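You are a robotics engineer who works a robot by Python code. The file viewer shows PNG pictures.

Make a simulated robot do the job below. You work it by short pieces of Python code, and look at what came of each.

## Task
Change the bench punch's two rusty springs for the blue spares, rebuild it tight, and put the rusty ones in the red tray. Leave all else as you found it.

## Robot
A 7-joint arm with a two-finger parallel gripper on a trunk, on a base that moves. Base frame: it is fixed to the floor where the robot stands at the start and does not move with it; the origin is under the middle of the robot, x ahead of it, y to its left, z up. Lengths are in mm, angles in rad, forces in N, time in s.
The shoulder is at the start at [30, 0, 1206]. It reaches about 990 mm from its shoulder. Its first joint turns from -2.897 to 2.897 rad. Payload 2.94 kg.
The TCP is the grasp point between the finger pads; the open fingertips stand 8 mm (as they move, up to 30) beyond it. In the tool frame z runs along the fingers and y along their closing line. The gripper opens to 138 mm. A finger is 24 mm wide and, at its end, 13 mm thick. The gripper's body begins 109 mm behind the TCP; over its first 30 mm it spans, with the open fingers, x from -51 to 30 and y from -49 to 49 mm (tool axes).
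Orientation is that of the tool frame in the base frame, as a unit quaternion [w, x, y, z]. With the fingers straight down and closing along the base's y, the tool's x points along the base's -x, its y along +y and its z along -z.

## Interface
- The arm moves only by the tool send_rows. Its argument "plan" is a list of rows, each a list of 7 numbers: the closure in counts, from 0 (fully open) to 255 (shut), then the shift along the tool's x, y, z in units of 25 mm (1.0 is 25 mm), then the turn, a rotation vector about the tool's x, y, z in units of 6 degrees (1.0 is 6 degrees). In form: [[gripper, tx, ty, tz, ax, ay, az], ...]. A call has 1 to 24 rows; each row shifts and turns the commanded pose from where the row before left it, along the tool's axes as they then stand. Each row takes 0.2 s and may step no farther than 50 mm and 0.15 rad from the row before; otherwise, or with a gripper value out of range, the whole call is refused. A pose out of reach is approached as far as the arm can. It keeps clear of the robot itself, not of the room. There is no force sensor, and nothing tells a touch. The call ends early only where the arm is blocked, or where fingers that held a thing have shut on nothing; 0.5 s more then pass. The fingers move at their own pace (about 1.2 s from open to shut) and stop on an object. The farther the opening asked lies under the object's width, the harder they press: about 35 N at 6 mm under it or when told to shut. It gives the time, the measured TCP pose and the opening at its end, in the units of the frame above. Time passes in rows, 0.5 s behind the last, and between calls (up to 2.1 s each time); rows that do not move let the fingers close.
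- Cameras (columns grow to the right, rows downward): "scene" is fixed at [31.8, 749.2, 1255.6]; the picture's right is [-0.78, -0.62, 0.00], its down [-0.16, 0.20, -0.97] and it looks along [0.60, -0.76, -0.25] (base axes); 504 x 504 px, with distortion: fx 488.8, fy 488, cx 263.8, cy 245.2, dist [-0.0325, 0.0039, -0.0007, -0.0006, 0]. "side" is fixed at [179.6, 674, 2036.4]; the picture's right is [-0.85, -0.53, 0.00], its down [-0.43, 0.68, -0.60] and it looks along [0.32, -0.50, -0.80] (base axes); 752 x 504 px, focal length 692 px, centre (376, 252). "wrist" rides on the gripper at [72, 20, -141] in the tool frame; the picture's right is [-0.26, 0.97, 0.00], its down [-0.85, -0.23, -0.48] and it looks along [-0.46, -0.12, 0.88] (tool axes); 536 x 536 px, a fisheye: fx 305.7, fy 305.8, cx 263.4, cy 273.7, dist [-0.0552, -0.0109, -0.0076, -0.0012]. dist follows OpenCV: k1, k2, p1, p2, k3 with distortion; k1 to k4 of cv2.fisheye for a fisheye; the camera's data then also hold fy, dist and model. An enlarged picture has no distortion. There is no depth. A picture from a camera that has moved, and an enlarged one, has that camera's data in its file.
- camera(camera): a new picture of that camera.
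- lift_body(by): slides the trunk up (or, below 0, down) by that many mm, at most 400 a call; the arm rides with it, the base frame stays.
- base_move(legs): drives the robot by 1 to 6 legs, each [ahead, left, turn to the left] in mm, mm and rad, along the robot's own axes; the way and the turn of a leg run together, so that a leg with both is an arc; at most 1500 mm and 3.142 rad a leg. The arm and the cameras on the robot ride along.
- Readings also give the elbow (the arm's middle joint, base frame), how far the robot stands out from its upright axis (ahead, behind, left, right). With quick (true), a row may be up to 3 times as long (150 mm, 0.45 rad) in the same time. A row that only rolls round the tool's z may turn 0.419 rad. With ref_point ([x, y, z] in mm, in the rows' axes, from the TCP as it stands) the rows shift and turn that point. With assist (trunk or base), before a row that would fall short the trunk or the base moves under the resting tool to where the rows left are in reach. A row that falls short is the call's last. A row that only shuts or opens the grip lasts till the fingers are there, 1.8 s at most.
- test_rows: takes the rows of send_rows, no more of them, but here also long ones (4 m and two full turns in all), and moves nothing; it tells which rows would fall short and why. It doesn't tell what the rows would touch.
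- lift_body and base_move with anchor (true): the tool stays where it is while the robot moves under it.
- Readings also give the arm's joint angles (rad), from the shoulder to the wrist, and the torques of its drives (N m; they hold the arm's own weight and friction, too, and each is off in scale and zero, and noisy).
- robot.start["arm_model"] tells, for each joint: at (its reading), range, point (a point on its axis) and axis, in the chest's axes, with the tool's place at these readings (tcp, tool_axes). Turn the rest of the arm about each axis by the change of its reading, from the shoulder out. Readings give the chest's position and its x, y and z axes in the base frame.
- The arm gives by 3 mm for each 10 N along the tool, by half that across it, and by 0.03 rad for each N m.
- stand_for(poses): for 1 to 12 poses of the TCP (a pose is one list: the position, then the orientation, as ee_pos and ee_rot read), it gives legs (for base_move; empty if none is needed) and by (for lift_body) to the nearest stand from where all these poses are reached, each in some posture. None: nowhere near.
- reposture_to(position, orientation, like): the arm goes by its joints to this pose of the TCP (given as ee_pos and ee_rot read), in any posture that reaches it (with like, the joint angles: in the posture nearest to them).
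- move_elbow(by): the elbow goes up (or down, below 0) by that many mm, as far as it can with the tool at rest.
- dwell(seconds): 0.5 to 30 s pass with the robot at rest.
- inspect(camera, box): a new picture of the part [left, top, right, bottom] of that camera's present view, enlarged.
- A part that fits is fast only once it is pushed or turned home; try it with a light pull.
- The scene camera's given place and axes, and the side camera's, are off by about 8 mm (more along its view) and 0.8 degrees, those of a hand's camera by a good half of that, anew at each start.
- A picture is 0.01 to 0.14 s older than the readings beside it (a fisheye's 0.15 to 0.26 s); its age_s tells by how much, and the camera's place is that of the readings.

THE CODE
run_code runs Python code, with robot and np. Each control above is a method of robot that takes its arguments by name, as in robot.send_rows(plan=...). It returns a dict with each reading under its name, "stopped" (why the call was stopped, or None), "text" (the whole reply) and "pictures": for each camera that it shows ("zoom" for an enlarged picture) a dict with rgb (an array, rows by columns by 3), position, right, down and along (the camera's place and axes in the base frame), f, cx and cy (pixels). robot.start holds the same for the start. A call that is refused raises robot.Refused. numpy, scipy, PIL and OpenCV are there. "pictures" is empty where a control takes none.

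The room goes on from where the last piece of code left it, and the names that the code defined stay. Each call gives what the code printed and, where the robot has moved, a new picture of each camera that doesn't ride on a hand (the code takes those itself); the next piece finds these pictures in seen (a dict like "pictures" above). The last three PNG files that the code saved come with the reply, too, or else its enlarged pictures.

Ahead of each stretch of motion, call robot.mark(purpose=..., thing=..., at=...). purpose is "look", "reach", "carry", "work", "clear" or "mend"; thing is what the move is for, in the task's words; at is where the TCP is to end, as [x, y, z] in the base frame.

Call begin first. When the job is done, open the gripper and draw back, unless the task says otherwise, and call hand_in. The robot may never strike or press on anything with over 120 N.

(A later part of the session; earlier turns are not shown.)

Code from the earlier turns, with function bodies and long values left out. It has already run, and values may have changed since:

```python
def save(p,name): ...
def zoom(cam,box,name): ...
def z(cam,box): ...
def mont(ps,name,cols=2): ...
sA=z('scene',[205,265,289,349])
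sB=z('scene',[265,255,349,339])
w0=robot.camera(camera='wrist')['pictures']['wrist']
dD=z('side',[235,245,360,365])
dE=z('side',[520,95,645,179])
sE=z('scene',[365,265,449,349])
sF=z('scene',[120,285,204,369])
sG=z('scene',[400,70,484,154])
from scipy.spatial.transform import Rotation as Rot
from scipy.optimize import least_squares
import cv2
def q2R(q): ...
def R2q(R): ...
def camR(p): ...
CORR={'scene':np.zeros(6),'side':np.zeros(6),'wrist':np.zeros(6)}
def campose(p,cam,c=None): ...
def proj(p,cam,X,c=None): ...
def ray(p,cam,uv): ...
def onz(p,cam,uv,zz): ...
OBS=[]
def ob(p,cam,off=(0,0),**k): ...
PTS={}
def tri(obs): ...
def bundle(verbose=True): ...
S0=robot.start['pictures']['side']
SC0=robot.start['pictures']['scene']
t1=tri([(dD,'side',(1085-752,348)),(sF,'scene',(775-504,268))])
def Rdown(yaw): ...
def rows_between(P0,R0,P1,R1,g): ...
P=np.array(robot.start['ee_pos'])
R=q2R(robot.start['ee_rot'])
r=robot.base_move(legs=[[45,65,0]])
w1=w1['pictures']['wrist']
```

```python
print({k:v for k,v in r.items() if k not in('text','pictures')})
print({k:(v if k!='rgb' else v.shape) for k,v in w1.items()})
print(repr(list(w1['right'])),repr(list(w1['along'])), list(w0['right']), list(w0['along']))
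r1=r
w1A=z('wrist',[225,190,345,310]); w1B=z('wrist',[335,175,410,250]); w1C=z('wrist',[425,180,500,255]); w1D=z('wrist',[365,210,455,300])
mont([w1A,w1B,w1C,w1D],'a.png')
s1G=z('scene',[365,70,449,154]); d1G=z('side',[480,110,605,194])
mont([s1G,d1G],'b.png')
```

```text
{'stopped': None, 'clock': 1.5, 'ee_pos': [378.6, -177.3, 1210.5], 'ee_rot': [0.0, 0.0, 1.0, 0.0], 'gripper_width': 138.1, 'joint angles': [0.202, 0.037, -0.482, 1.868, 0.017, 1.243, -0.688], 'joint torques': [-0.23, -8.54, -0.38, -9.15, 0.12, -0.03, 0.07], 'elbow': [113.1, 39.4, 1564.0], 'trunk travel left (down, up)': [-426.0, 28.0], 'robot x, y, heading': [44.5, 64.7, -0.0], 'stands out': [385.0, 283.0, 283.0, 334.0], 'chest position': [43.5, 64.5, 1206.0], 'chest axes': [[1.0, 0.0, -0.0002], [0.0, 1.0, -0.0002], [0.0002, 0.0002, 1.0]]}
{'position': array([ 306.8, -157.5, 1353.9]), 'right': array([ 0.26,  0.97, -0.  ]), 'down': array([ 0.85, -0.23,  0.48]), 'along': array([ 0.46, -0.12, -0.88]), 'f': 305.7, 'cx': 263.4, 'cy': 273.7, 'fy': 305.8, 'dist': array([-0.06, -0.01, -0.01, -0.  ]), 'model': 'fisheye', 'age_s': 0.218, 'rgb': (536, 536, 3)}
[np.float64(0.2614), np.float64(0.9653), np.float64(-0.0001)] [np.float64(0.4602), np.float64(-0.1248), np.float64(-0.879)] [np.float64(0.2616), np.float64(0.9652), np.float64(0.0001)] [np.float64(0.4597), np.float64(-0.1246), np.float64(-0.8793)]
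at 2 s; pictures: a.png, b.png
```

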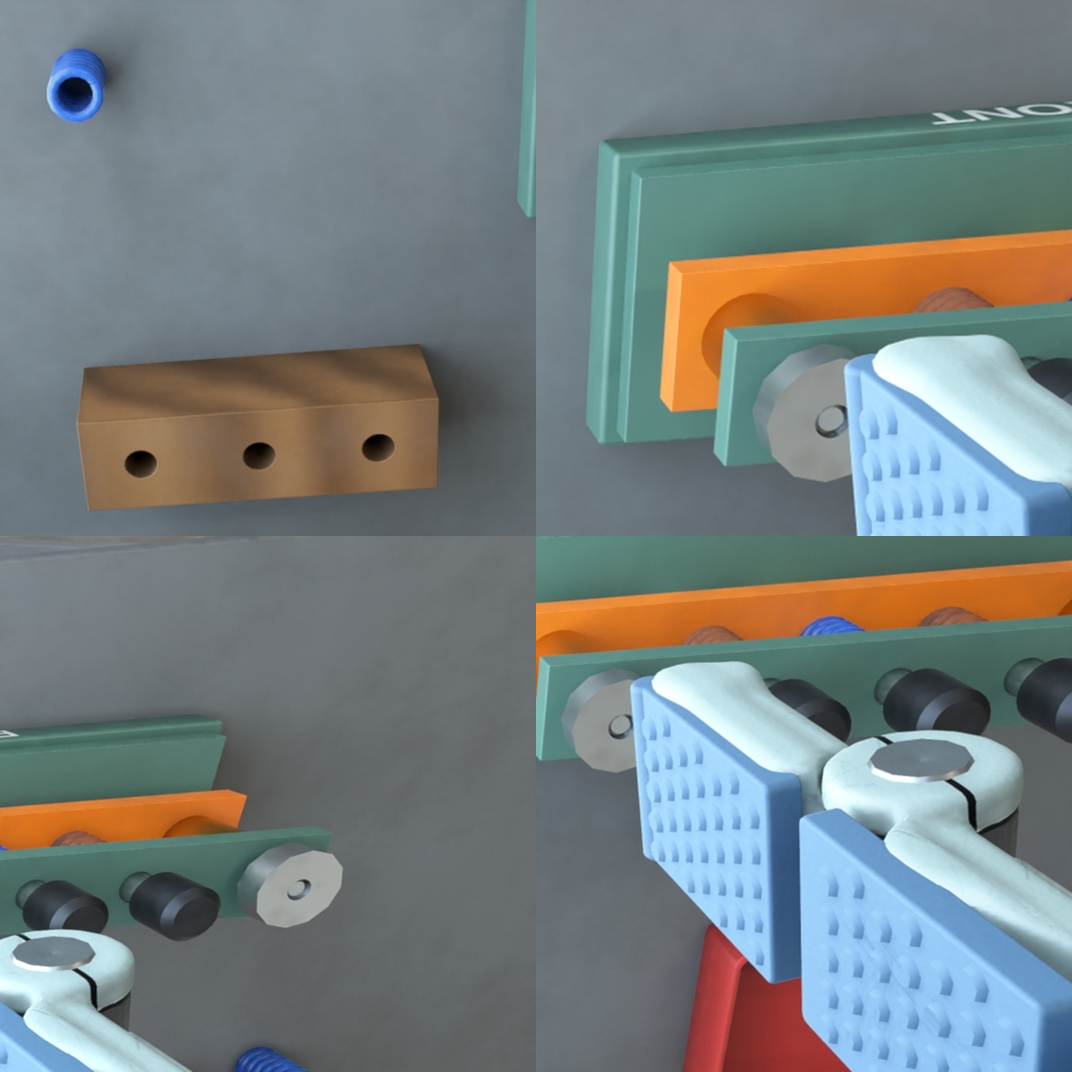

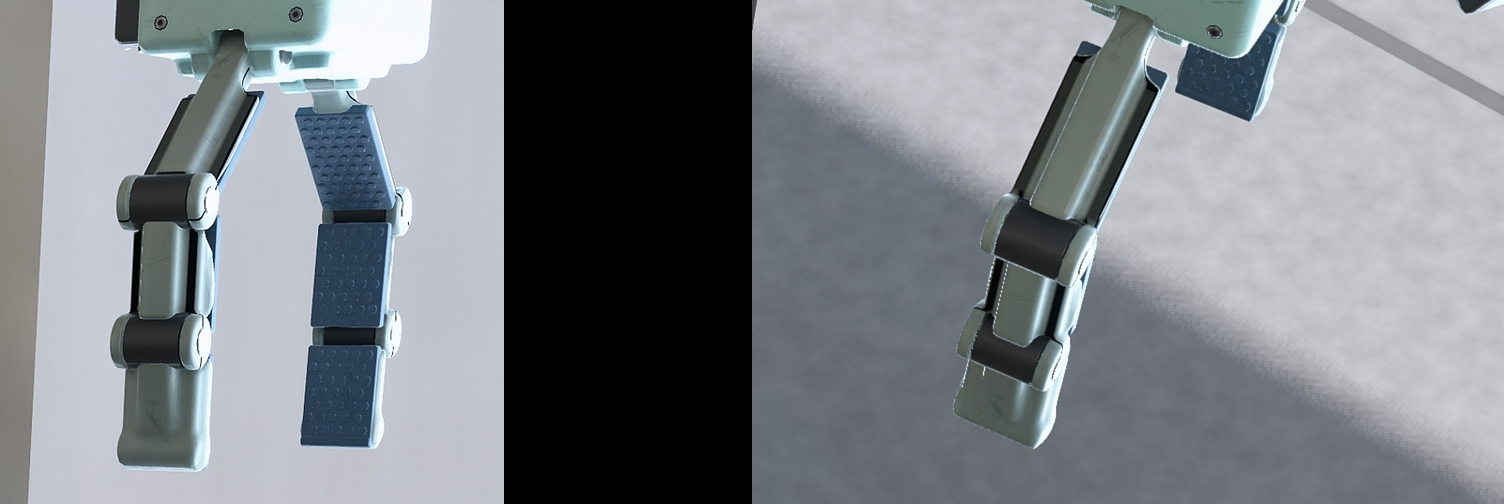

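```python
ob(w1A,'wrist',spR=(75,94),h3=(141,463.5),h2=(259,455.5),h1=(377.5,447.5),kFR=(78,423),kBR=(88,510),kFL=(439,398),kBL=(437,487),kFRb=(84,368),kFLb=(420,344))
ob(w1B,'wrist',(536,0),nutR=(834,421),tFR=(737,340),tBR=(727,466),oFR=(682,276),oBR=(672,411),bFR=(642,178))
ob(w1C,'wrist',(0,536),nutL=(299,888.5),cap1=(189.5,916.5),tFL=(331,836),oFL=(246,796),bFL=(226,736))
AM=robot.start['arm_model']
def fk(q,chest):
    T=np.eye(4)
    for i in range(7):
        a=np.array(AM['axis'][i]); a=a/np.linalg.norm(a); p=np.array(AM['point'][i])
        Ri=Rot.from_rotvec(a*(q[i]-AM['at'][i])).as_matrix(); M=np.eye(4); M[:3,:3]=Ri; M[:3,3]=p-Ri@p; T=T@M
    return T[:3,:3]@np.array(AM['tcp'])+T[:3,3]+chest, T[:3,:3]@np.array(AM['tool_axes']).T
CMD={'P':np.array([378.5,-177.0,1212.0]),'R':Rdown(180),'g':0}
LOG=[]
def yawof(R): return np.degrees(np.arctan2(R[1,0],R[0,0]))%360
def report(r):
    Pm=np.array(r['ee_pos']); Rm=q2R(r['ee_rot']); Pf,Rf=fk(r['joint angles'],np.array(r['chest position']))
    LOG.append((CMD['P'].copy(),CMD['R'].copy(),CMD['g'],{k:v for k,v in r.items() if k not in('text','pictures')}))
    print('t',r['clock'],'stop',r['stopped'],'cmd',CMD['P'],'yaw %.1f'%yawof(CMD['R']),'g',CMD['g'],'| err',Pm-CMD['P'],'fk',Pf-CMD['P'],'rot mrad',Rot.from_matrix(Rm@CMD['R'].T).as_rotvec()*1e3,'w',r['gripper_width'])
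    print('   q',r['joint angles'],'tau',r['joint torques'],'chest',r['chest position'])
def send(poses):
    # poses: list of (P,R,g)
    global last
    for k in range(0,len(poses),24):
        plan=[];Pp,Rp=CMD['P'],CMD['R']
        for P,R,g in poses[k:k+24]:
            plan.append([float(v) for v in rows_between(Pp,Rp,P,R,g)]); Pp,Rp=np.array(P,float),R
        last=robot.send_rows(plan=plan)
        CMD.update(P=Pp,R=Rp,g=g)
        report(last)
        if last['stopped']: print(last['text']); raise RuntimeError('stopped')
    return last
def path(wps,v=40,w=0.14,blend=25,acc=12,vend=3,v0=3):
    # wps: list of (P,R or None,g or None[,speed in mm per row]); corners are rounded
    W=[(CMD['P'],CMD['R'],CMD['g'],v)]
    for p in wps:
        W.append((np.array(p[0],float),W[-1][1] if len(p)<2 or p[1] is None else p[1],W[-1][2] if len(p)<3 or p[2] is None else p[2],p[3] if len(p)>3 else v))
    n=len(W); L=[max(np.linalg.norm(W[i+1][0]-W[i][0]),1e-3) for i in range(n-1)]; S=np.r_[0,np.cumsum(L)]
    rv=[Rot.from_matrix(W[i][1].T@W[i+1][1]).as_rotvec() for i in range(n-1)]
    def seg(s): return int(min(max(np.searchsorted(S,s,side='right')-1,0),n-2))
    def lin(s):
        i=seg(s); return W[i][0]+(W[i+1][0]-W[i][0])*(s-S[i])/L[i]
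    def at(s):
        i=seg(s); t=(s-S[i])/L[i]; P=lin(s)
        for j in range(1,n-1):
            b=min(blend,L[j-1]/2,L[j]/2)
            if abs(s-S[j])<b:
                k=(s-S[j]+b)/(2*b); P=(1-k)**2*lin(S[j]-b)+2*k*(1-k)*W[j][0]+k*k*lin(S[j]+b)
        return P,W[i][1]@Rot.from_rotvec(rv[i]*t).as_matrix(),W[i+1][2]
    ss=np.linspace(0,S[-1],2000); ds=ss[1]
    vm=np.array([min(W[seg(s)+1][3],w*L[seg(s)]/max(np.linalg.norm(rv[seg(s)]),1e-6)) for s in ss],float)
    vm[0]=min(vm[0],v0); vm[-1]=min(vm[-1],vend)
    for i in range(1,len(ss)): vm[i]=min(vm[i],np.sqrt(vm[i-1]**2+2*acc*ds))
    for i in range(len(ss)-2,-1,-1): vm[i]=min(vm[i],np.sqrt(vm[i+1]**2+2*acc*ds))
    T=np.r_[0,np.cumsum(ds/((vm[1:]+vm[:-1])/2))]; N=max(1,int(np.ceil(T[-1])))
    return [at(np.interp(T[-1]*(k+1)/N,T,ss)) for k in range(N)]
def go(*wps,**k): return send(path(wps,**k))
def grip(g): return send([(CMD['P'],CMD['R'],g)])
def wpic():
    return robot.camera(camera='wrist')['pictures']['wrist']
bundle(False)
print({k:PTS[k] for k in ('cap1','cap2','cap3','nutL','nutR')})
YAW=259.5; RP=Rdown(YAW)
c3=PTS['cap3']
robot.mark(purpose='reach',thing='right black cap',at=[float(c3[0]),float(c3[1]),990])
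go(([c3[0],c3[1],1110],RP,170),([c3[0],c3[1],1060],),blend=25)
w2=wpic(); save(w2,'a.png'); r2=last
```

```text
scene [-2.96  0.04 10.33  7.16 30.9  14.21] sd [3.22 3.29 4.37 2.95 3.15 2.14]
side [-5.59 -5.34  1.23  1.79  9.64 17.97] sd [3.73 3.88 4.56 3.19 3.02 3.12]
wrist [ -0.38  -4.48  -2.67  -3.98 -12.01  16.38] sd [2.69 3.31 3.45 3.66 2.91 2.55]
{'cap1': array([518.51,  97.01, 985.31]), 'cap2': array([510.16,  56.58, 985.39]), 'cap3': array([501.91,  15.94, 985.38]), 'nutL': array([528.72, 149.41, 966.61]), 'nutR': array([491.08, -35.44, 966.71])}
t 4.8 stop None cmd [ 501.91   15.94 1060.  ] yaw 259.5 g 170 | err [0.89 0.76 0.3 ] fk [-0.66  2.    0.19] rot mrad [ 1.8   4.1  -0.88] w 46.3
   q [-0.007, 0.323, -0.136, 1.969, 0.058, 0.859, -1.548] tau [-0.33, -13.12, -0.56, -7.36, 0.16, -0.08, -0.01] chest [43.5, 64.6, 1206.0]
at 5 s; pictures: scene, side, a.png
```

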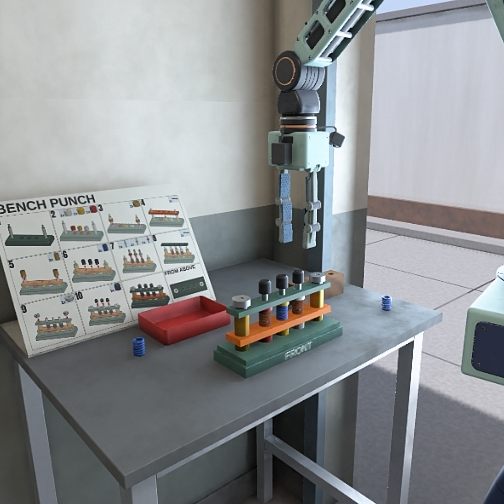

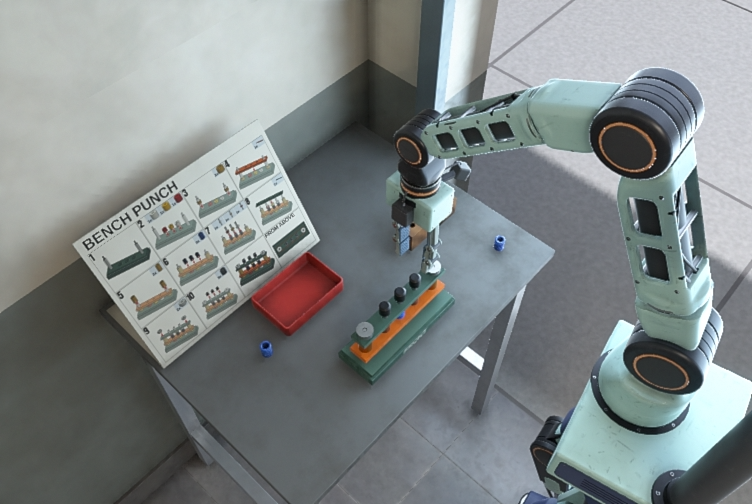

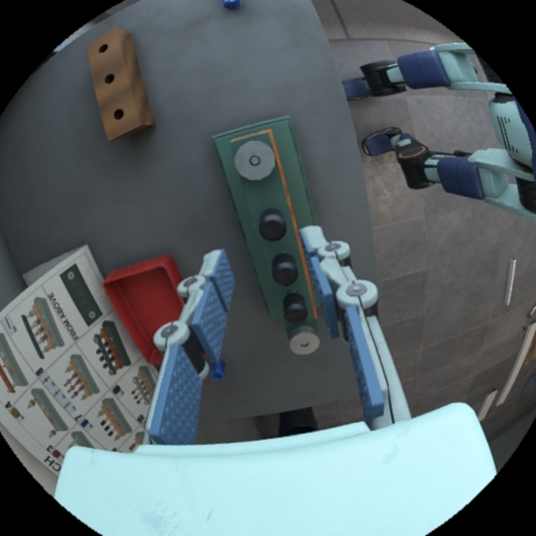

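```python
w2A=z('wrist',[208,108,298,198]); w2B=z('wrist',[228,198,318,288]); w2C=z('wrist',[255,272,345,362]); w2D=z('wrist',[70,25,185,140])
mont([w2A,w2B,w2C,w2D],'a.png')
w2E=z('wrist',[165,235,255,325]); w2F=z('wrist',[280,215,370,305]); w2G=z('wrist',[175,330,265,420]); w2H=z('wrist',[195,0,275,80])
mont([w2E,w2F,w2G,w2H],'b.png')
s2G=z('scene',[256,172,340,256]); d2G=z('side',[360,200,485,284]); s2H=z('scene',[256,110,340,194])
mont([s2G,d2G,s2H],'c.png')
```

```text
at 5 s; pictures: a.png, b.png, c.png
```

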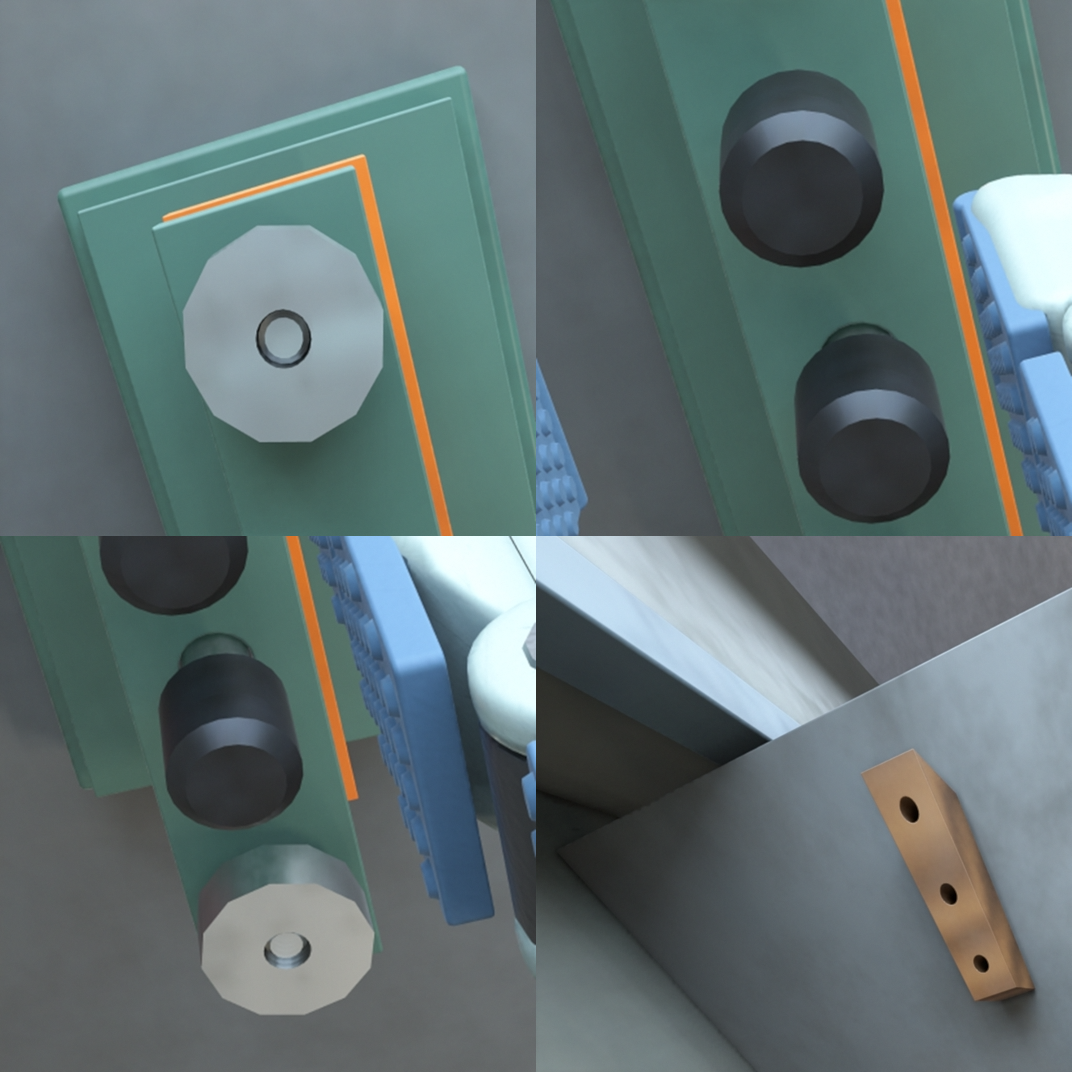

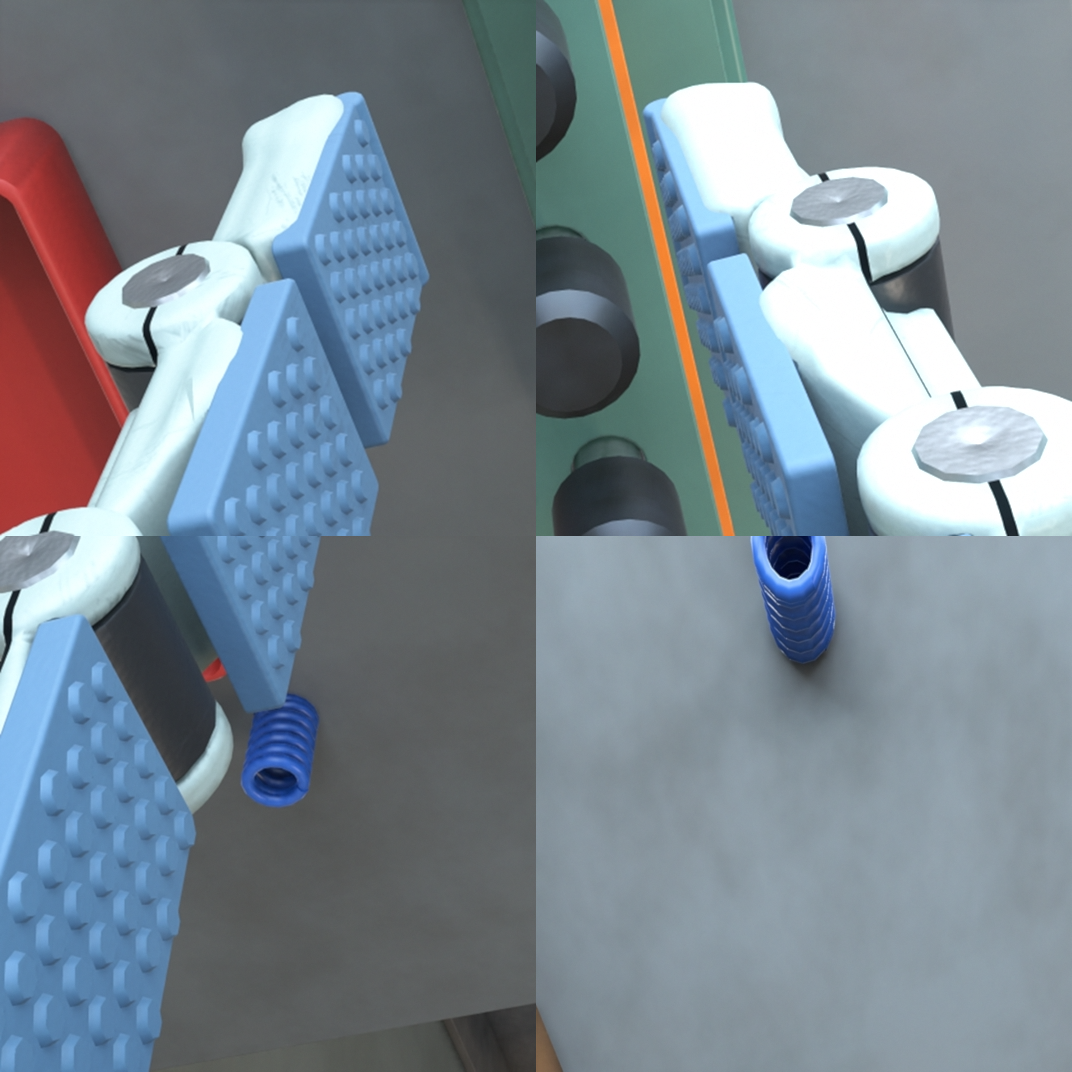

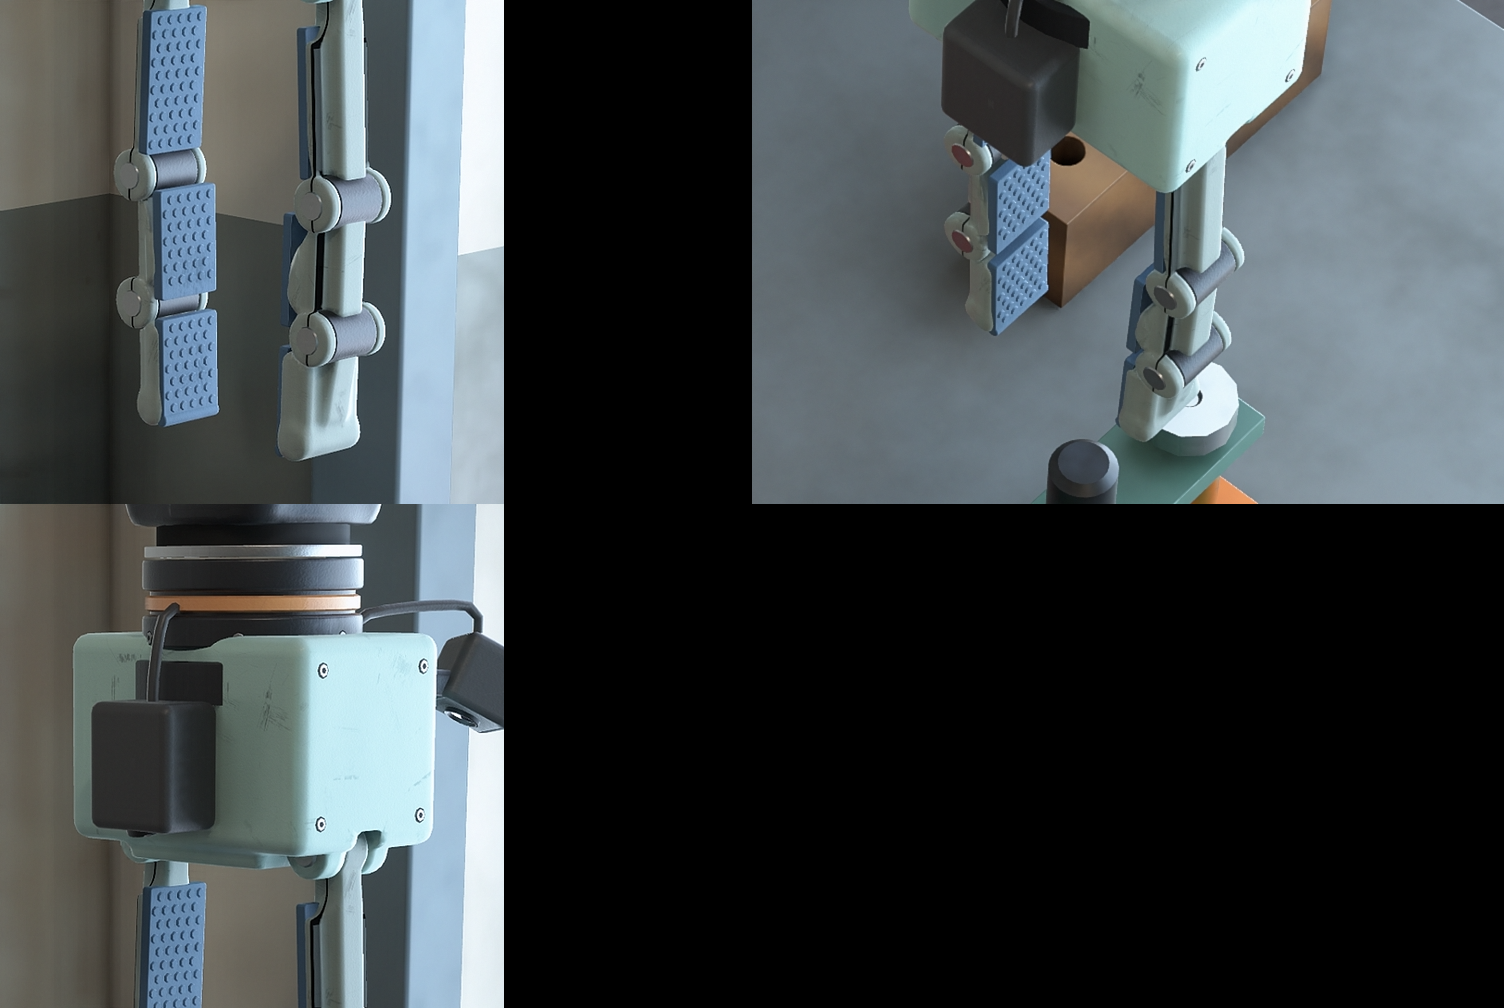

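```python
ob(w2A,'wrist',nutR=(284,338.5),tFR=(354,168),tBR=(153,229),oFR=(365,156),oBR=(163,218),bFR=(451,98),bBR=(78,213))
ob(w2B,'wrist',(536,0),cap3=(802,197.5),cap2=(875,467))
ob(w2C,'wrist',(0,536),cap1=(235,786),nutL=(288,951),tFL=(382,950),oFL=(357,798))
ob(w2D,'wrist',(536,536),h3=(909,809.5),h2=(948.5,894),h1=(981,963.5),kBR=(861,774),kFR=(914,749),kBL=(976,1002),kFL=(1019,988),kFLb=(1035,989))
ob(w2G,'wrist',(0,536),spL=(275,781.5))
# hand camera in the tool frame (nominal)
RTC=Rdown(180).T@camR(w0); 
RTC=Rot.from_matrix([Rdown(180).T@camR(w0),Rdown(180).T@camR(w1)]).mean().as_matrix(); PTC=np.array([72,20,-141.])
def tool_from_cam(p):
    R=camR(p)@RTC.T; return np.array(p['position'])-R@PTC,R
for p,rr in((w0,robot.start),(w1,r1),(w2,r2)):
    P,R=tool_from_cam(p); Pf,Rf=fk(rr['joint angles'],np.array(rr['chest position']))
    print(P,rr['ee_pos'],Pf,rr['ee_rot'],Rot.from_matrix(R@q2R(rr['ee_rot']).T).as_rotvec()*1e3,Rot.from_matrix(R@Rf.T).as_rotvec()*1e3)
VIEWS={}
def vkey(p): return tuple(np.round(p['position'],1))
def addview(p,rr):
    P,R=tool_from_cam(p); VIEWS[vkey(p)]=dict(P=0.65*P+0.35*np.array(rr['ee_pos']),R=R,d=np.zeros(6)); return vkey(p)
v0=addview(w0,robot.start); v1=addview(w1,r1); v2=addview(w2,r2)
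print({vkey(o[0]) for o in OBS})
TOBS=[]
def tob(p,cam,v,off=(0,0),**k):
    for n,uv in k.items(): TOBS.append((p,cam,v,n,np.array(uv,float)-np.array(off)))
tob(sG,'scene',v0,(0,504),scLm=(170,535),scLp=(307,527)); tob(dE,'side',v0,(0,504),scLp=(486,540))
tob(s1G,'scene',v1,scLm=(161,22),scLp=(296,14.5)); tob(d1G,'side',v1,(752,0),scLp=(1215,32))
tob(s2H,'scene',v2,(0,504),scLm=(321,824),scLp=(420,815),scUm=(323,670),scUp=(424,666))
tob(d2G,'side',v2,(752,0),scLm=(1191,166),scLp=(1290,76),scUm=(1201,65),k1mm=(961,242),k2mm=(961,154),k1mp=(1154,378),k2mp=(1164,297),tpmm=(995,335),tppm=(1048,291))
tob(s2G,'scene',v2,k1mm=(129,303),k2mm=(127,174),k1mp=(307,343),k2mp=(311,207),tpmm=(165,426),tppm=(219,414))
tob(w2E,'wrist',v2,k1pm=(165,279),tpmm=(429,279),tppm=(359,93)); tob(w2F,'wrist',v2,(536,0),k1pp=(838,201),k2pp=(979,440)); tob(w2G,'wrist',v2,(0,536),k2pm=(28,553))
TP=dict(sx=22,sy=49,szL=-120,szU=-165,kx=15,ky1=35,kz1=-12,ky2=35,kz2=-50,tx=11,ty=23,tz=25)
sg={'m':-1,'p':1}
def toolpt(n,T):
    if n[:2]=='sc': return np.array([sg[n[3]]*T['sx'],T['sy'],T['sz'+n[2]]])
    if n[0]=='k': return np.array([sg[n[2]]*T['kx'],sg[n[3]]*T['ky'+n[1]],T['kz'+n[1]]])
    if n[:2]=='tp': return np.array([sg[n[2]]*T['tx'],sg[n[3]]*T['ty'],T['tz']])
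def viewpose(v,d=None):
    V=VIEWS[v]; d=V['d'] if d is None else d
    return V['P']+d[:3],Rot.from_rotvec(d[3:]*1e-3).as_matrix()@V['R']
def campose(p,cam,c=None,d=None):
    if c is None: c=CORR[cam]
    if cam=='wrist' and vkey(p) in VIEWS:
        P,Rt=viewpose(vkey(p),d); o=P+Rt@PTC; R=Rt@RTC
    else: o=np.array(p['position']); R=camR(p)
    return o+R@c[:3], R@Rot.from_rotvec(c[3:]*1e-3).as_matrix()
def pin(p,oR,X):
    Y=(X-oR[0])@oR[1]; return np.array([p['f']*Y[0]/Y[2]+p['cx'],p['f']*Y[1]/Y[2]+p['cy']])
SAMEZ=[['nutL','nutR'],['cap1','cap2','cap3'],['tFL','tBL','tFR','tBR'],['oFL','oBL','oFR','oBR'],['bFL','bBL','bFR','bBR'],['h1','h2','h3','kBR','kFR','kFL','kBL'],['spL','spR'],['kFLb','kFRb']]
def bundle(verbose=True):
    names=sorted({o[2] for o in OBS if len({vkey(q[0]) for q in OBS if q[2]==o[2]})>=2})
    obs=[o for o in OBS if o[2] in names]
    X0=[PTS[n] if n in PTS else tri([(o[0],o[1],o[3]) for o in obs if o[2]==n]) for n in names]
    cams=['scene','side','wrist']; vs=list(VIEWS); tk=list(TP)
    sig={'scene':np.array([5,5,8,9,9,9.]),'side':np.array([5,5,8,9,9,9.]),'wrist':np.array([3,3,4,5,5,5.])}
    i1=18+6*len(vs); i2=i1+len(tk)
    rep={(o[1],vkey(o[0])):o[0] for o in obs+TOBS}
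    ko=[(o[1],vkey(o[0])) for o in obs]; kt=[(o[1],vkey(o[0])) for o in TOBS]
    def unpack(x):
        return {c:x[6*i:6*i+6] for i,c in enumerate(cams)},dict(zip(vs,x[18:i1].reshape(-1,6))),dict(zip(tk,x[i1:i2])),dict(zip(names,x[i2:].reshape(-1,3)))
    def res(x):
        C,D,T,P=unpack(x)
        cp={k:campose(p,k[0],C[k[0]],D.get(k[1])) for k,p in rep.items()}; vp={v:viewpose(v,D[v]) for v in vs}
        r=[(pin(o[0],cp[k],P[o[2]])-o[3])/1.0 for o,k in zip(obs,ko)]
        r+=[(pin(o[0],cp[k],vp[o[2]][0]+vp[o[2]][1]@toolpt(o[3],T))-o[4])/((1.0 if o[1]!='wrist' else 3)*(2 if o[3][:2]=='tp' else 1)) for o,k in zip(TOBS,kt)]
        r+=[C[c]/sig[c] for c in cams]+[D[v]/np.array([.5,.5,.5,1,1,1]) for v in vs]
        for g in SAMEZ:
            zs=np.array([P[n][2] for n in g if n in P])
            if len(zs)>1: r.append((zs-zs.mean())/0.2)
        return np.concatenate(r)
    x0=np.r_[np.concatenate([CORR[c] for c in cams]),np.concatenate([VIEWS[v]['d'] for v in vs]),[TP[k] for k in tk],np.ravel(X0)]
    s=least_squares(res,x0,loss='soft_l1',f_scale=2)
    sd=np.sqrt(np.diag(np.linalg.inv(s.jac.T@s.jac))); C,D,T,P=unpack(s.x); Cs,Ds,Ts,Ps=unpack(sd)
    CORR.update(C); TP.update(T); PTS.update(P)
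    for v in vs: VIEWS[v]['d']=D[v]; print('view',D[v])
    for c in cams: print(c,C[c],'sd',Cs[c])
    print({k:round(float(v),2) for k,v in T.items()})
    rr=np.linalg.norm(s.fun[:2*(len(obs)+len(TOBS))].reshape(-1,2),axis=1)
    print('tool res',[(o[1][:2],o[3],round(float(e),1)) for o,e in zip(TOBS,rr[len(obs):])])
    if verbose:
        for n in names: print(n,P[n],'sd',Ps[n],[round(float(e),1) for o,e in zip(obs,rr) if o[2]==n])
bundle()
```

```text
[ 334.36 -239.98 1212.28] [334.5, -241.1, 1213.0] [ 333.15 -240.93 1210.9 ] [0.0, 0.0, 1.0, 0.0] [ 0.18  0.25 -0.13] [-0.36 -2.06  0.93]
[ 378.84 -177.52 1212.92] [378.6, -177.3, 1210.5] [ 376.85 -176.83 1211.6 ] [0.0, 0.0, 1.0, 0.0] [-0.18 -0.25  0.13] [-0.72 -2.56  1.18]
[ 501.82   15.97 1060.44] [502.8, 16.7, 1060.3] [ 501.25   17.94 1060.19] [-0.001, -0.639, 0.769, 0.002] [-3.46  0.53 -0.4 ] [-3.26 -1.   -1.72]
{(np.float64(179.6), np.float64(674.0), np.float64(2036.4)), (np.float64(31.8), np.float64(749.2), np.float64(1255.6)), (np.float64(306.8), np.float64(-157.5), np.float64(1353.9)), (np.float64(262.4), np.float64(-220.0), np.float64(1353.3)), (np.float64(469.6), np.float64(-50.9), np.float64(1201.7))}
view [ 0.14 -0.43 -0.43 -0.4  -0.69 -1.22]
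view [-0.28  0.25 -0.12 -1.04  0.26  0.08]
view [0.21 0.23 0.57 0.5  0.82 0.86]
scene [10.79  1.09  1.52  3.57 17.04  8.9 ] sd [1.66 2.98 2.14 1.27 1.75 0.81]
side [ 3.02 -3.04 -3.88 -1.76  3.93  3.57] sd [1.59 2.14 3.29 1.12 1.22 1.42]
wrist [-1.21 -4.55 -2.47  1.46 -4.68  3.1 ] sd [0.22 1.45 2.68 1.08 1.22 1.49]
{'sx': 20.91, 'sy': 48.05, 'szL': -121.95, 'szU': -163.71, 'kx': 13.11, 'ky1': 37.06, 'kz1': -7.62, 'ky2': 38.07, 'kz2': -47.66, 'tx': 11.84, 'ty': 23.35, 'tz': 28.77}
tool res [('sc', 'scLm', 0.2), ('sc', 'scLp', 0.3), ('si', 'scLp', 0.6), ('sc', 'scLm', 1.1), ('sc', 'scLp', 0.6), ('si', 'scLp', 1.8), ('sc', 'scLm', 0.2), ('sc', 'scLp', 0.3), ('sc', 'scUm', 0.2), ('sc', 'scUp', 0.5), ('si', 'scLm', 0.9), ('si', 'scLp', 0.7), ('si', 'scUm', 0.1), ('si', 'k1mm', 0.4), ('si', 'k2mm', 0.8), ('si', 'k1mp', 1.0), ('si', 'k2mp', 1.0), ('si', 'tpmm', 1.2), ('si', 'tppm', 0.4), ('sc', 'k1mm', 1.9), ('sc', 'k2mm', 1.7), ('sc', 'k1mp', 2.0), ('sc', 'k2mp', 1.6), ('sc', 'tpmm', 0.4), ('sc', 'tppm', 0.8), ('wr', 'k1pm', 0.7), ('wr', 'tpmm', 0.8), ('wr', 'tppm', 0.5), ('wr', 'k1pp', 0.6), ('wr', 'k2pp', 0.5), ('wr', 'k2pm', 0.7)]
bBL [565.66 169.57 871.62] sd [0.79 0.81 3.19] [0.3, 0.2]
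bFL [487.83 184.19 871.71] sd [0.7  0.77 3.18] [0.5, 0.9, 1.0]
bFR [443.65 -49.33 871.6 ] sd [0.47 0.45 3.18] [0.6, 0.4, 0.8, 0.6]
cap1 [512.58 101.13 982.99] sd [0.56 0.61 3.1 ] [0.3, 0.6, 0.5, 1.4, 5.1, 1.8]
cap2 [504.77  60.23 982.93] sd [0.52 0.54 3.1 ] [0.4, 0.3, 0.2, 2.7, 0.5]
cap3 [497.05  19.24 982.88] sd [0.48 0.49 3.1 ] [0.2, 0.3, 0.2]
h1 [ 596.37 -149.55  892.15] sd [0.69 0.58 3.22] [0.5, 0.6, 0.9, 0.1]
h2 [ 587.18 -198.33  892.12] sd [0.7  0.61 3.22] [0.8, 0.5, 0.5, 0.1]
h3 [ 577.78 -247.21  892.19] sd [0.69 0.66 3.22] [0.3, 0.5, 0.5, 0.4, 0.2]
kBL [ 621.9  -129.    892.14] sd [0.73 0.6  3.22] [0.7, 0.5, 0.8, 1.4]
kBR [ 594.26 -275.24  892.17] sd [0.75 0.72 3.22] [0.7, 0.3, 0.4, 1.1]
kFL [ 579.6  -121.1   892.16] sd [0.66 0.55 3.22] [0.5, 0.5, 0.3, 3.0]
kFLb [ 579.54 -120.79  843.49] sd [0.71 0.58 3.28] [1.0, 1.3, 0.2, 0.4]
kFR [ 551.93 -266.97  892.21] sd [0.67 0.68 3.22] [0.9, 1.6, 0.5, 0.7, 0.7]
kFRb [ 551.89 -266.94  843.35] sd [0.72 0.72 3.28] [1.2, 0.7, 1.2, 0.7]
nutL [522.2  153.28 963.74] sd [0.64 0.7  3.11] [0.7, 0.3, 1.3, 1.3, 0.6]
nutR [487.05 -32.6  963.86] sd [0.46 0.44 3.12] [1.7, 0.3, 1.0, 0.5]
oBL [544.48 169.54 899.75] sd [0.76 0.79 3.16] [0.9, 0.8]
oBR [502.85 -55.62 899.68] sd [0.51 0.46 3.16] [0.6, 0.4]
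oFL [506.58 175.8  899.74] sd [0.67 0.74 3.16] [1.3, 1.0, 0.8, 0.4]
oFLb [506.64 175.54 887.35] sd [0.75 0.84 3.19] [0.1, 0.2]
oFR [464.08 -48.31 899.61] sd [0.47 0.45 3.16] [1.4, 0.6, 2.1, 0.5]
spL [693.3  238.84 871.16] sd [1.02 0.98 3.21] [0.9, 1.2, 0.9]
spR [ 425.24 -229.77  871.26] sd [0.52 0.58 3.21] [1.2, 0.7, 0.9, 0.2]
tBL [542.09 168.93 947.59] sd [0.73 0.78 3.12] [0.2, 0.2]
tBR [499.82 -54.87 947.65] sd [0.48 0.45 3.13] [1.6, 0.8]
tFL [509.44 175.18 947.54] sd [0.66 0.73 3.12] [0.5, 1.6, 2.9, 0.3]
tFLb [509.36 175.03 937.8 ] sd [0.73 0.82 3.14] [0.2, 0.2]
tFR [467.06 -48.67 947.52] sd [0.44 0.43 3.12] [0.9, 0.8, 0.4, 0.4]
at 5 s; pictures: none, as the robot has not moved
```

```python
U=PTS['nutL']-PTS['nutR']; U[2]=0; print(np.linalg.norm(U)); U/=np.linalg.norm(U); N=np.array([U[1],-U[0],0]); print(np.degrees(np.arctan2(U[1],U[0])))
O=np.mean([PTS[k] for k in('cap1','cap2','cap3','nutL','nutR')],axis=0); O[2]=0
def W(u,n,zz): return O+u*U+n*N+np.array([0,0,zz])
def un(X): X=np.array(X)-O; return np.array([X@U,X@N,X[2]])
for k,v in PTS.items(): print(k,un(v))
def cyl(p,cam,xy,zc,ul,ur,vs,off=(0,0)):
    # diameter from left/right silhouette columns, heights from rows of the near rim
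    o,R=campose(p,cam); C=np.array([xy[0],xy[1],zc]); d=C-o; d[2]=0; d/=np.linalg.norm(d); t=np.array([d[1],-d[0],0])
    k=abs(proj(p,cam,C+t)[0]-proj(p,cam,C-t)[0])/2; D=(ur-ul)/k
    zs=np.arange(820,1100,0.1); pts=np.c_[np.tile((C-d*D/2)[:2],(len(zs),1)),zs]; v=proj(p,cam,pts)[:,1]
    return round(D,1),[round(zs[np.argmin(abs(v-(a-off[1])))],1) for a in vs]
print('cap',cyl(sA,'scene',PTS['cap1'],970,320,395,[115,176]))
print('shaft',cyl(sA,'scene',PTS['cap1'],955,338,378,[214]))
print('hole',cyl(sA,'scene',PTS['cap1'],947,336,381,[215]))
print('nut',cyl(sA,'scene',PTS['nutL'],960,162,274,[220,257]))
print('hub',cyl(sA,'scene',PTS['nutL'],950,181,257,[266]))
print('spring',cyl(sB,'scene',PTS['cap2'],910,571,639,[306,393]))
print('collar',cyl(sB,'scene',PTS['cap2'],930,564,646,[306]))
print('spare',cyl(sF,'scene',PTS['spL'],860,581,655,[346,430]))
print('sleeve',cyl(sA,'scene',PTS['nutL'],920,176,266,[428]))
print('table edge',un(onz(sE,'scene',(463,285),843.4)),un(onz(S0,'side',(318,503),843.4)),un(onz(sE,'scene',(100,471),843.4)))
```

```text
189.17526608654015
79.28899272665073
bBL [118.73  39.55 871.62]
bFL [118.64 -39.64 871.71]
bFR [-119.03  -39.65  871.6 ]
cap1 [ 41.62   0.12 982.99]
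cap2 [ -0.02   0.05 982.93]
cap3 [-41.73   0.08 982.88]
h1 [-189.12  129.04  892.15]
h2 [-238.76  129.07  892.12]
h3 [-288.53  128.92  892.19]
kBL [-164.18  150.3   892.14]
kBR [-313.01  150.32  892.17]
kFL [-164.28  107.27  892.16]
kFLb [-163.99  107.15  843.49]
kFR [-312.76  107.19  892.21]
kFRb [-312.73  107.15  843.35]
nutL [ 94.65  -0.12 963.74]
nutR [-94.52  -0.12 963.86]
oBL [114.77  18.75 899.75]
oFL [113.88 -19.66 899.74]
oFLb [113.63 -19.55 887.35]
oFR [-114.23  -19.77  899.61]
spL [210.52 152.09 871.16]
spR [-299.74  -24.2   871.26]
tBL [113.73  16.51 947.59]
tFL [113.8  -16.73 947.54]
tFLb [113.64 -16.78 937.8 ]
tFR [-114.03  -16.77  947.52]
oBR [-114.21   19.69  899.68]
tBR [-114.03   16.57  947.65]
cap (np.float64(21.9), [np.float64(979.7), np.float64(961.1)])
shaft (np.float64(11.7), [np.float64(947.5)])
hole (np.float64(13.2), [np.float64(947.5)])
nut (np.float64(31.4), [np.float64(963.3), np.float64(952.5)])
hub (np.float64(21.4), [np.float64(947.8)])
spring (np.float64(20.8), [np.float64(928.1), np.float64(900.0)])
collar (np.float64(24.9), [np.float64(928.9)])
spare (np.float64(21.7), [np.float64(870.2), np.float64(842.7)])
sleeve (np.float64(25.5), [np.float64(899.9)])
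table edge [-373.   -120.39  843.4 ] [ 344.96 -123.89  843.4 ] [-146.12 -120.2   843.4 ]
at 5 s; pictures: none, as the robot has not moved
```

```python
YAW=259.29; RP=Rdown(YAW); TZ=843.4; PITCH=41.67; NU=94.6
def G(w): return int(round(np.clip((138.3-w)/138.1*255,0,255)))
def mark(purpose,thing,at): robot.mark(purpose=purpose,thing=thing,at=[round(float(a),1) for a in at])
ZC=991.0
mark('reach','right black cap',W(-PITCH,0,ZC))
go((W(-PITCH,0,1025),RP,G(38),20),(W(-PITCH,0,ZC),None,None,15),blend=10)
w3=wpic(); r3=last
w3A=z('wrist',[225,215,335,325]); w3B=z('wrist',[200,110,310,220]); s3=z('scene',[256,225,340,309]); d3=z('side',[360,230,485,314])
mont([w3A,w3B,s3,d3],'a.png')
```

```text
t 6.3 stop None cmd [496.99  19.31 991.  ] yaw 259.3 g 185 | err [ 0.11 -0.31  0.4 ] fk [-1.16  0.79 -0.63] rot mrad [ 2.07  6.91 -0.03] w 38.4
   q [0.01, 0.442, -0.113, 2.039, 0.079, 0.672, -1.56] tau [0.06, -13.65, 0.02, -6.74, 0.2, -0.1, -0.03] chest [43.6, 64.6, 1206.0]
at 6 s; pictures: scene, side, a.png
```

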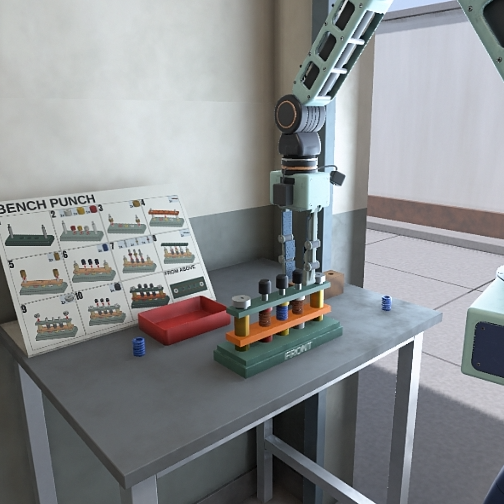

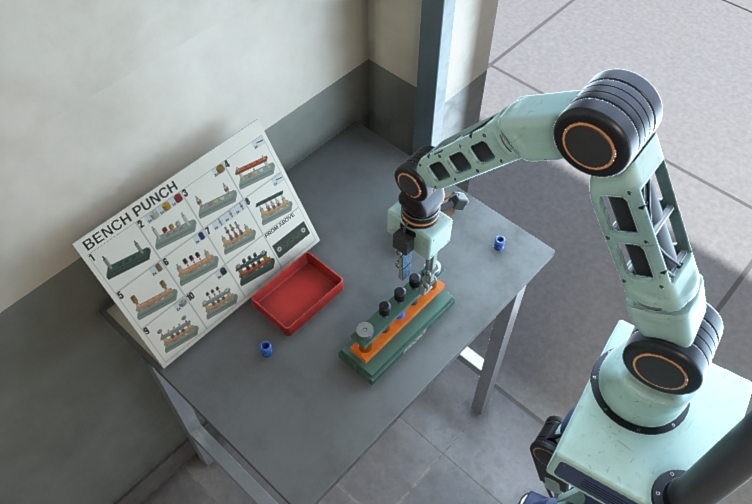

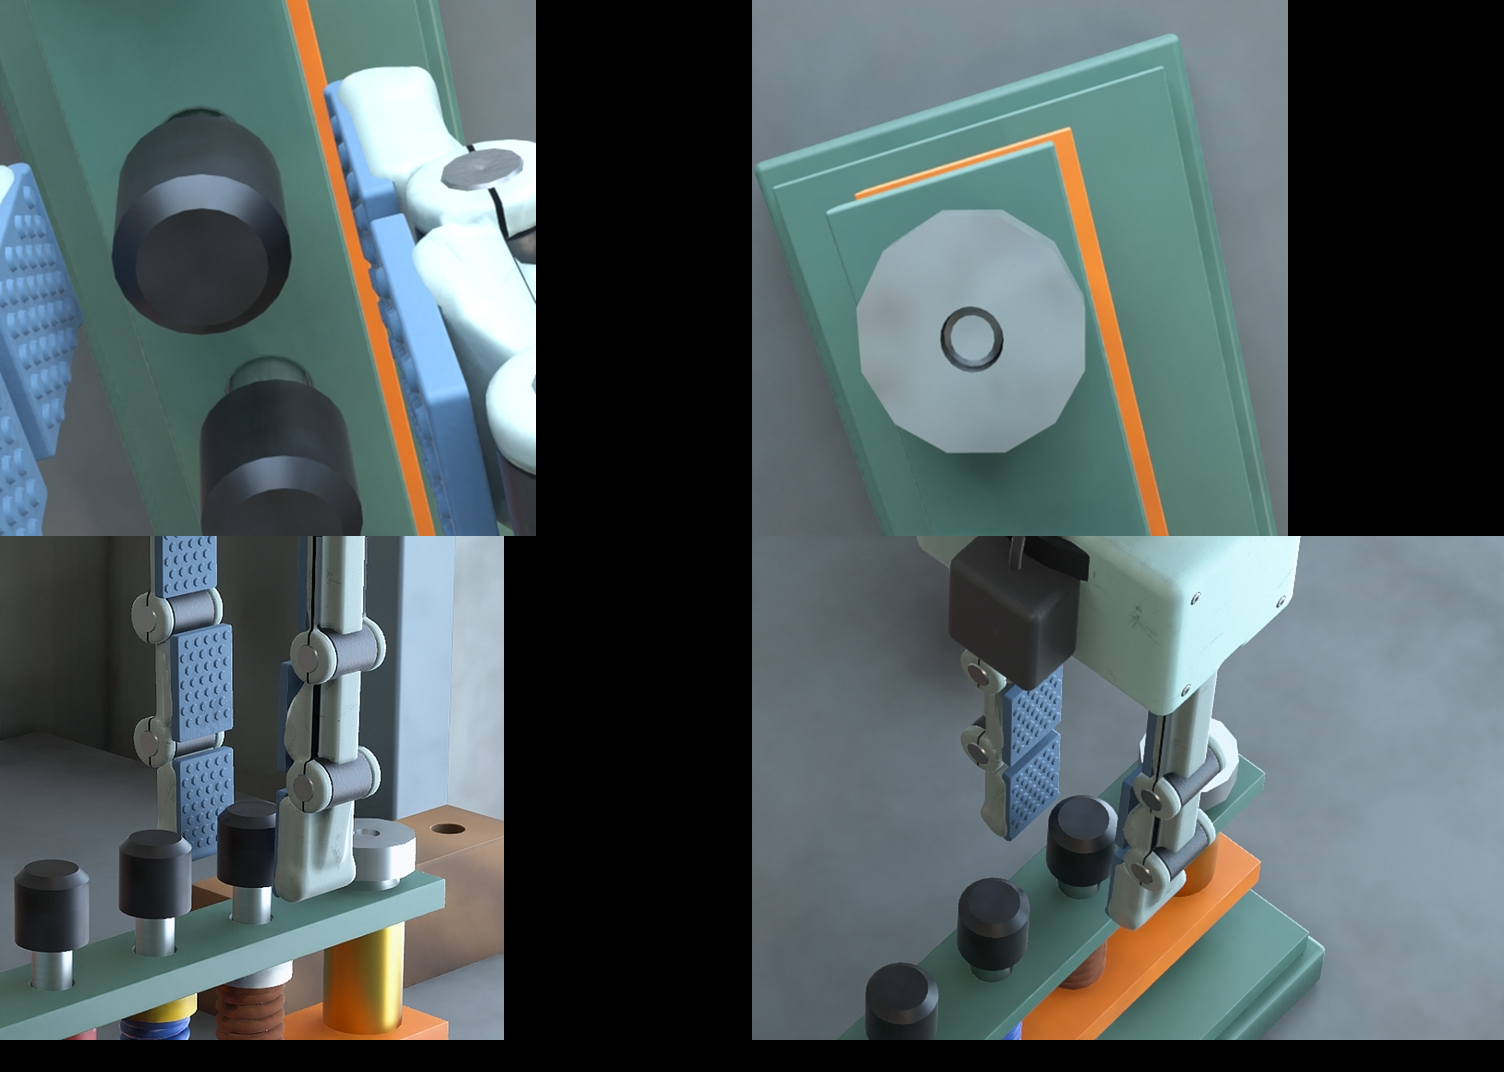

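```python
v3=addview(w3,r3)
ob(w3A,'wrist',cap3=(202,268.5))
ob(w3B,'wrist',(752,0),nutR=(972,339.5),tFR=(1053,146),tBR=(827,214),oFR=(1071,129),oBR=(855,195),bFR=(1163,68),bBR=(773,188))
tob(d3,'side',v3,(752,536),scLm=(1186,690),scUm=(1196,598),scUp=(1282,601)) if False else None
tob(d3,'side',v3,(752,536),scLm=(1186,690),scUm=(1196,598),scLp=(1282,601))
bundle(False)
for k in('cap1','cap2','cap3','nutL','nutR','h1','h2','spL','spR'): print(k,un(PTS[k]))
P,R=viewpose(v3); print('tcp',un(P),'rot',Rot.from_matrix(R@RP.T).as_rotvec()*1e3,'cap in tool',R.T@(PTS['cap3']-P))
print(un(tool_from_cam(w3)[0]))
```

```text
view [ 0.05 -0.71 -0.61 -0.38 -0.54 -1.3 ]
view [-0.37  0.07 -0.35 -1.04  0.36 -0.1 ]
view [0.07 0.2  0.01 0.91 2.33 0.65]
view [ 0.3   0.41  1.46 -0.58 -0.94  0.37]
scene [10.66  1.43  1.23  3.34 17.39  8.25] sd [1.54 2.97 1.92 1.25 1.68 0.78]
side [ 2.29 -2.67 -4.13 -1.73  4.64  3.13] sd [1.5  2.11 3.12 1.08 1.18 1.31]
wrist [-1.18 -4.39 -2.83  2.09 -5.14  2.56] sd [0.21 1.46 2.69 1.03 1.18 1.41]
{'sx': 20.93, 'sy': 48.26, 'szL': -121.98, 'szU': -163.77, 'kx': 13.08, 'ky1': 37.12, 'kz1': -7.69, 'ky2': 38.13, 'kz2': -47.77, 'tx': 11.86, 'ty': 23.38, 'tz': 28.66}
tool res [('sc', 'scLm', 0.4), ('sc', 'scLp', 0.4), ('si', 'scLp', 0.6), ('sc', 'scLm', 0.8), ('sc', 'scLp', 0.6), ('si', 'scLp', 1.4), ('sc', 'scLm', 0.4), ('sc', 'scLp', 0.5), ('sc', 'scUm', 0.4), ('sc', 'scUp', 0.3), ('si', 'scLm', 1.2), ('si', 'scLp', 1.1), ('si', 'scUm', 0.3), ('si', 'k1mm', 0.4), ('si', 'k2mm', 0.7), ('si', 'k1mp', 1.0), ('si', 'k2mp', 0.9), ('si', 'tpmm', 1.2), ('si', 'tppm', 0.4), ('sc', 'k1mm', 1.8), ('sc', 'k2mm', 1.6), ('sc', 'k1mp', 2.1), ('sc', 'k2mp', 1.9), ('sc', 'tpmm', 0.5), ('sc', 'tppm', 0.8), ('wr', 'k1pm', 0.4), ('wr', 'tpmm', 0.8), ('wr', 'tppm', 0.5), ('wr', 'k1pp',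 0.5), ('wr', 'k2pp', 0.4), ('wr', 'k2pm', 0.4), ('si', 'scLm', 0.4), ('si', 'scUm', 0.7), ('si', 'scLp', 0.6)]
cap1 [ 41.54  -0.07 982.45]
cap2 [ -0.12  -0.14 982.39]
cap3 [-41.97  -0.14 982.28]
nutL [ 94.6   -0.34 963.2 ]
nutR [-94.75  -0.31 963.32]
h1 [-189.46  128.91  891.54]
h2 [-239.16  128.97  891.52]
spL [210.44 151.86 870.45]
spR [-300.27  -24.39  870.59]
tcp [-41.95   0.32 992.94] rot [-1.47  5.38  1.38] cap in tool [-0.    0.41 10.67]
[-42.65   0.07 991.53]
at 6 s; pictures: none, as the robot has not moved
```

```python
mark('work','right black cap',W(-PITCH,0,ZC+28))
grip(G(12))
go((W(-PITCH,0,ZC+28),None,None,5))
w4=wpic(); r4=last
w4A=z('wrist',[225,215,335,325]); w4B=z('wrist',[200,110,310,220]); s4=z('scene',[256,225,340,309]); d4=z('side',[360,230,485,314])
mont([w4A,w4B,s4,d4],'a.png')
```

```text
t 7.0 stop None cmd [496.99  19.31 991.  ] yaw 259.3 g 233 | err [ 0.11 -0.31  0.3 ] fk [-1.16  0.79 -0.63] rot mrad [ 2.07  6.91 -0.03] w 22.0
   q [0.01, 0.442, -0.113, 2.039, 0.079, 0.672, -1.56] tau [0.15, -13.62, -0.38, -6.6, 0.16, 0.06, 0.01] chest [43.6, 64.6, 1206.0]
t 8.5 stop None cmd [ 496.99   19.31 1019.  ] yaw 259.3 g 233 | err [ 0.81  2.89 -0.4 ] fk [-0.04  0.85  0.08] rot mrad [1.8  4.09 2.79] w 22.0
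   q [0.005, 0.384, -0.117, 2.023, 0.065, 0.74, -1.548] tau [0.1, -12.77, -0.57, -7.49, 0.2, 0.01, 0.04] chest [43.4, 64.6, 1206.0]
at 9 s; pictures: scene, side, a.png
```

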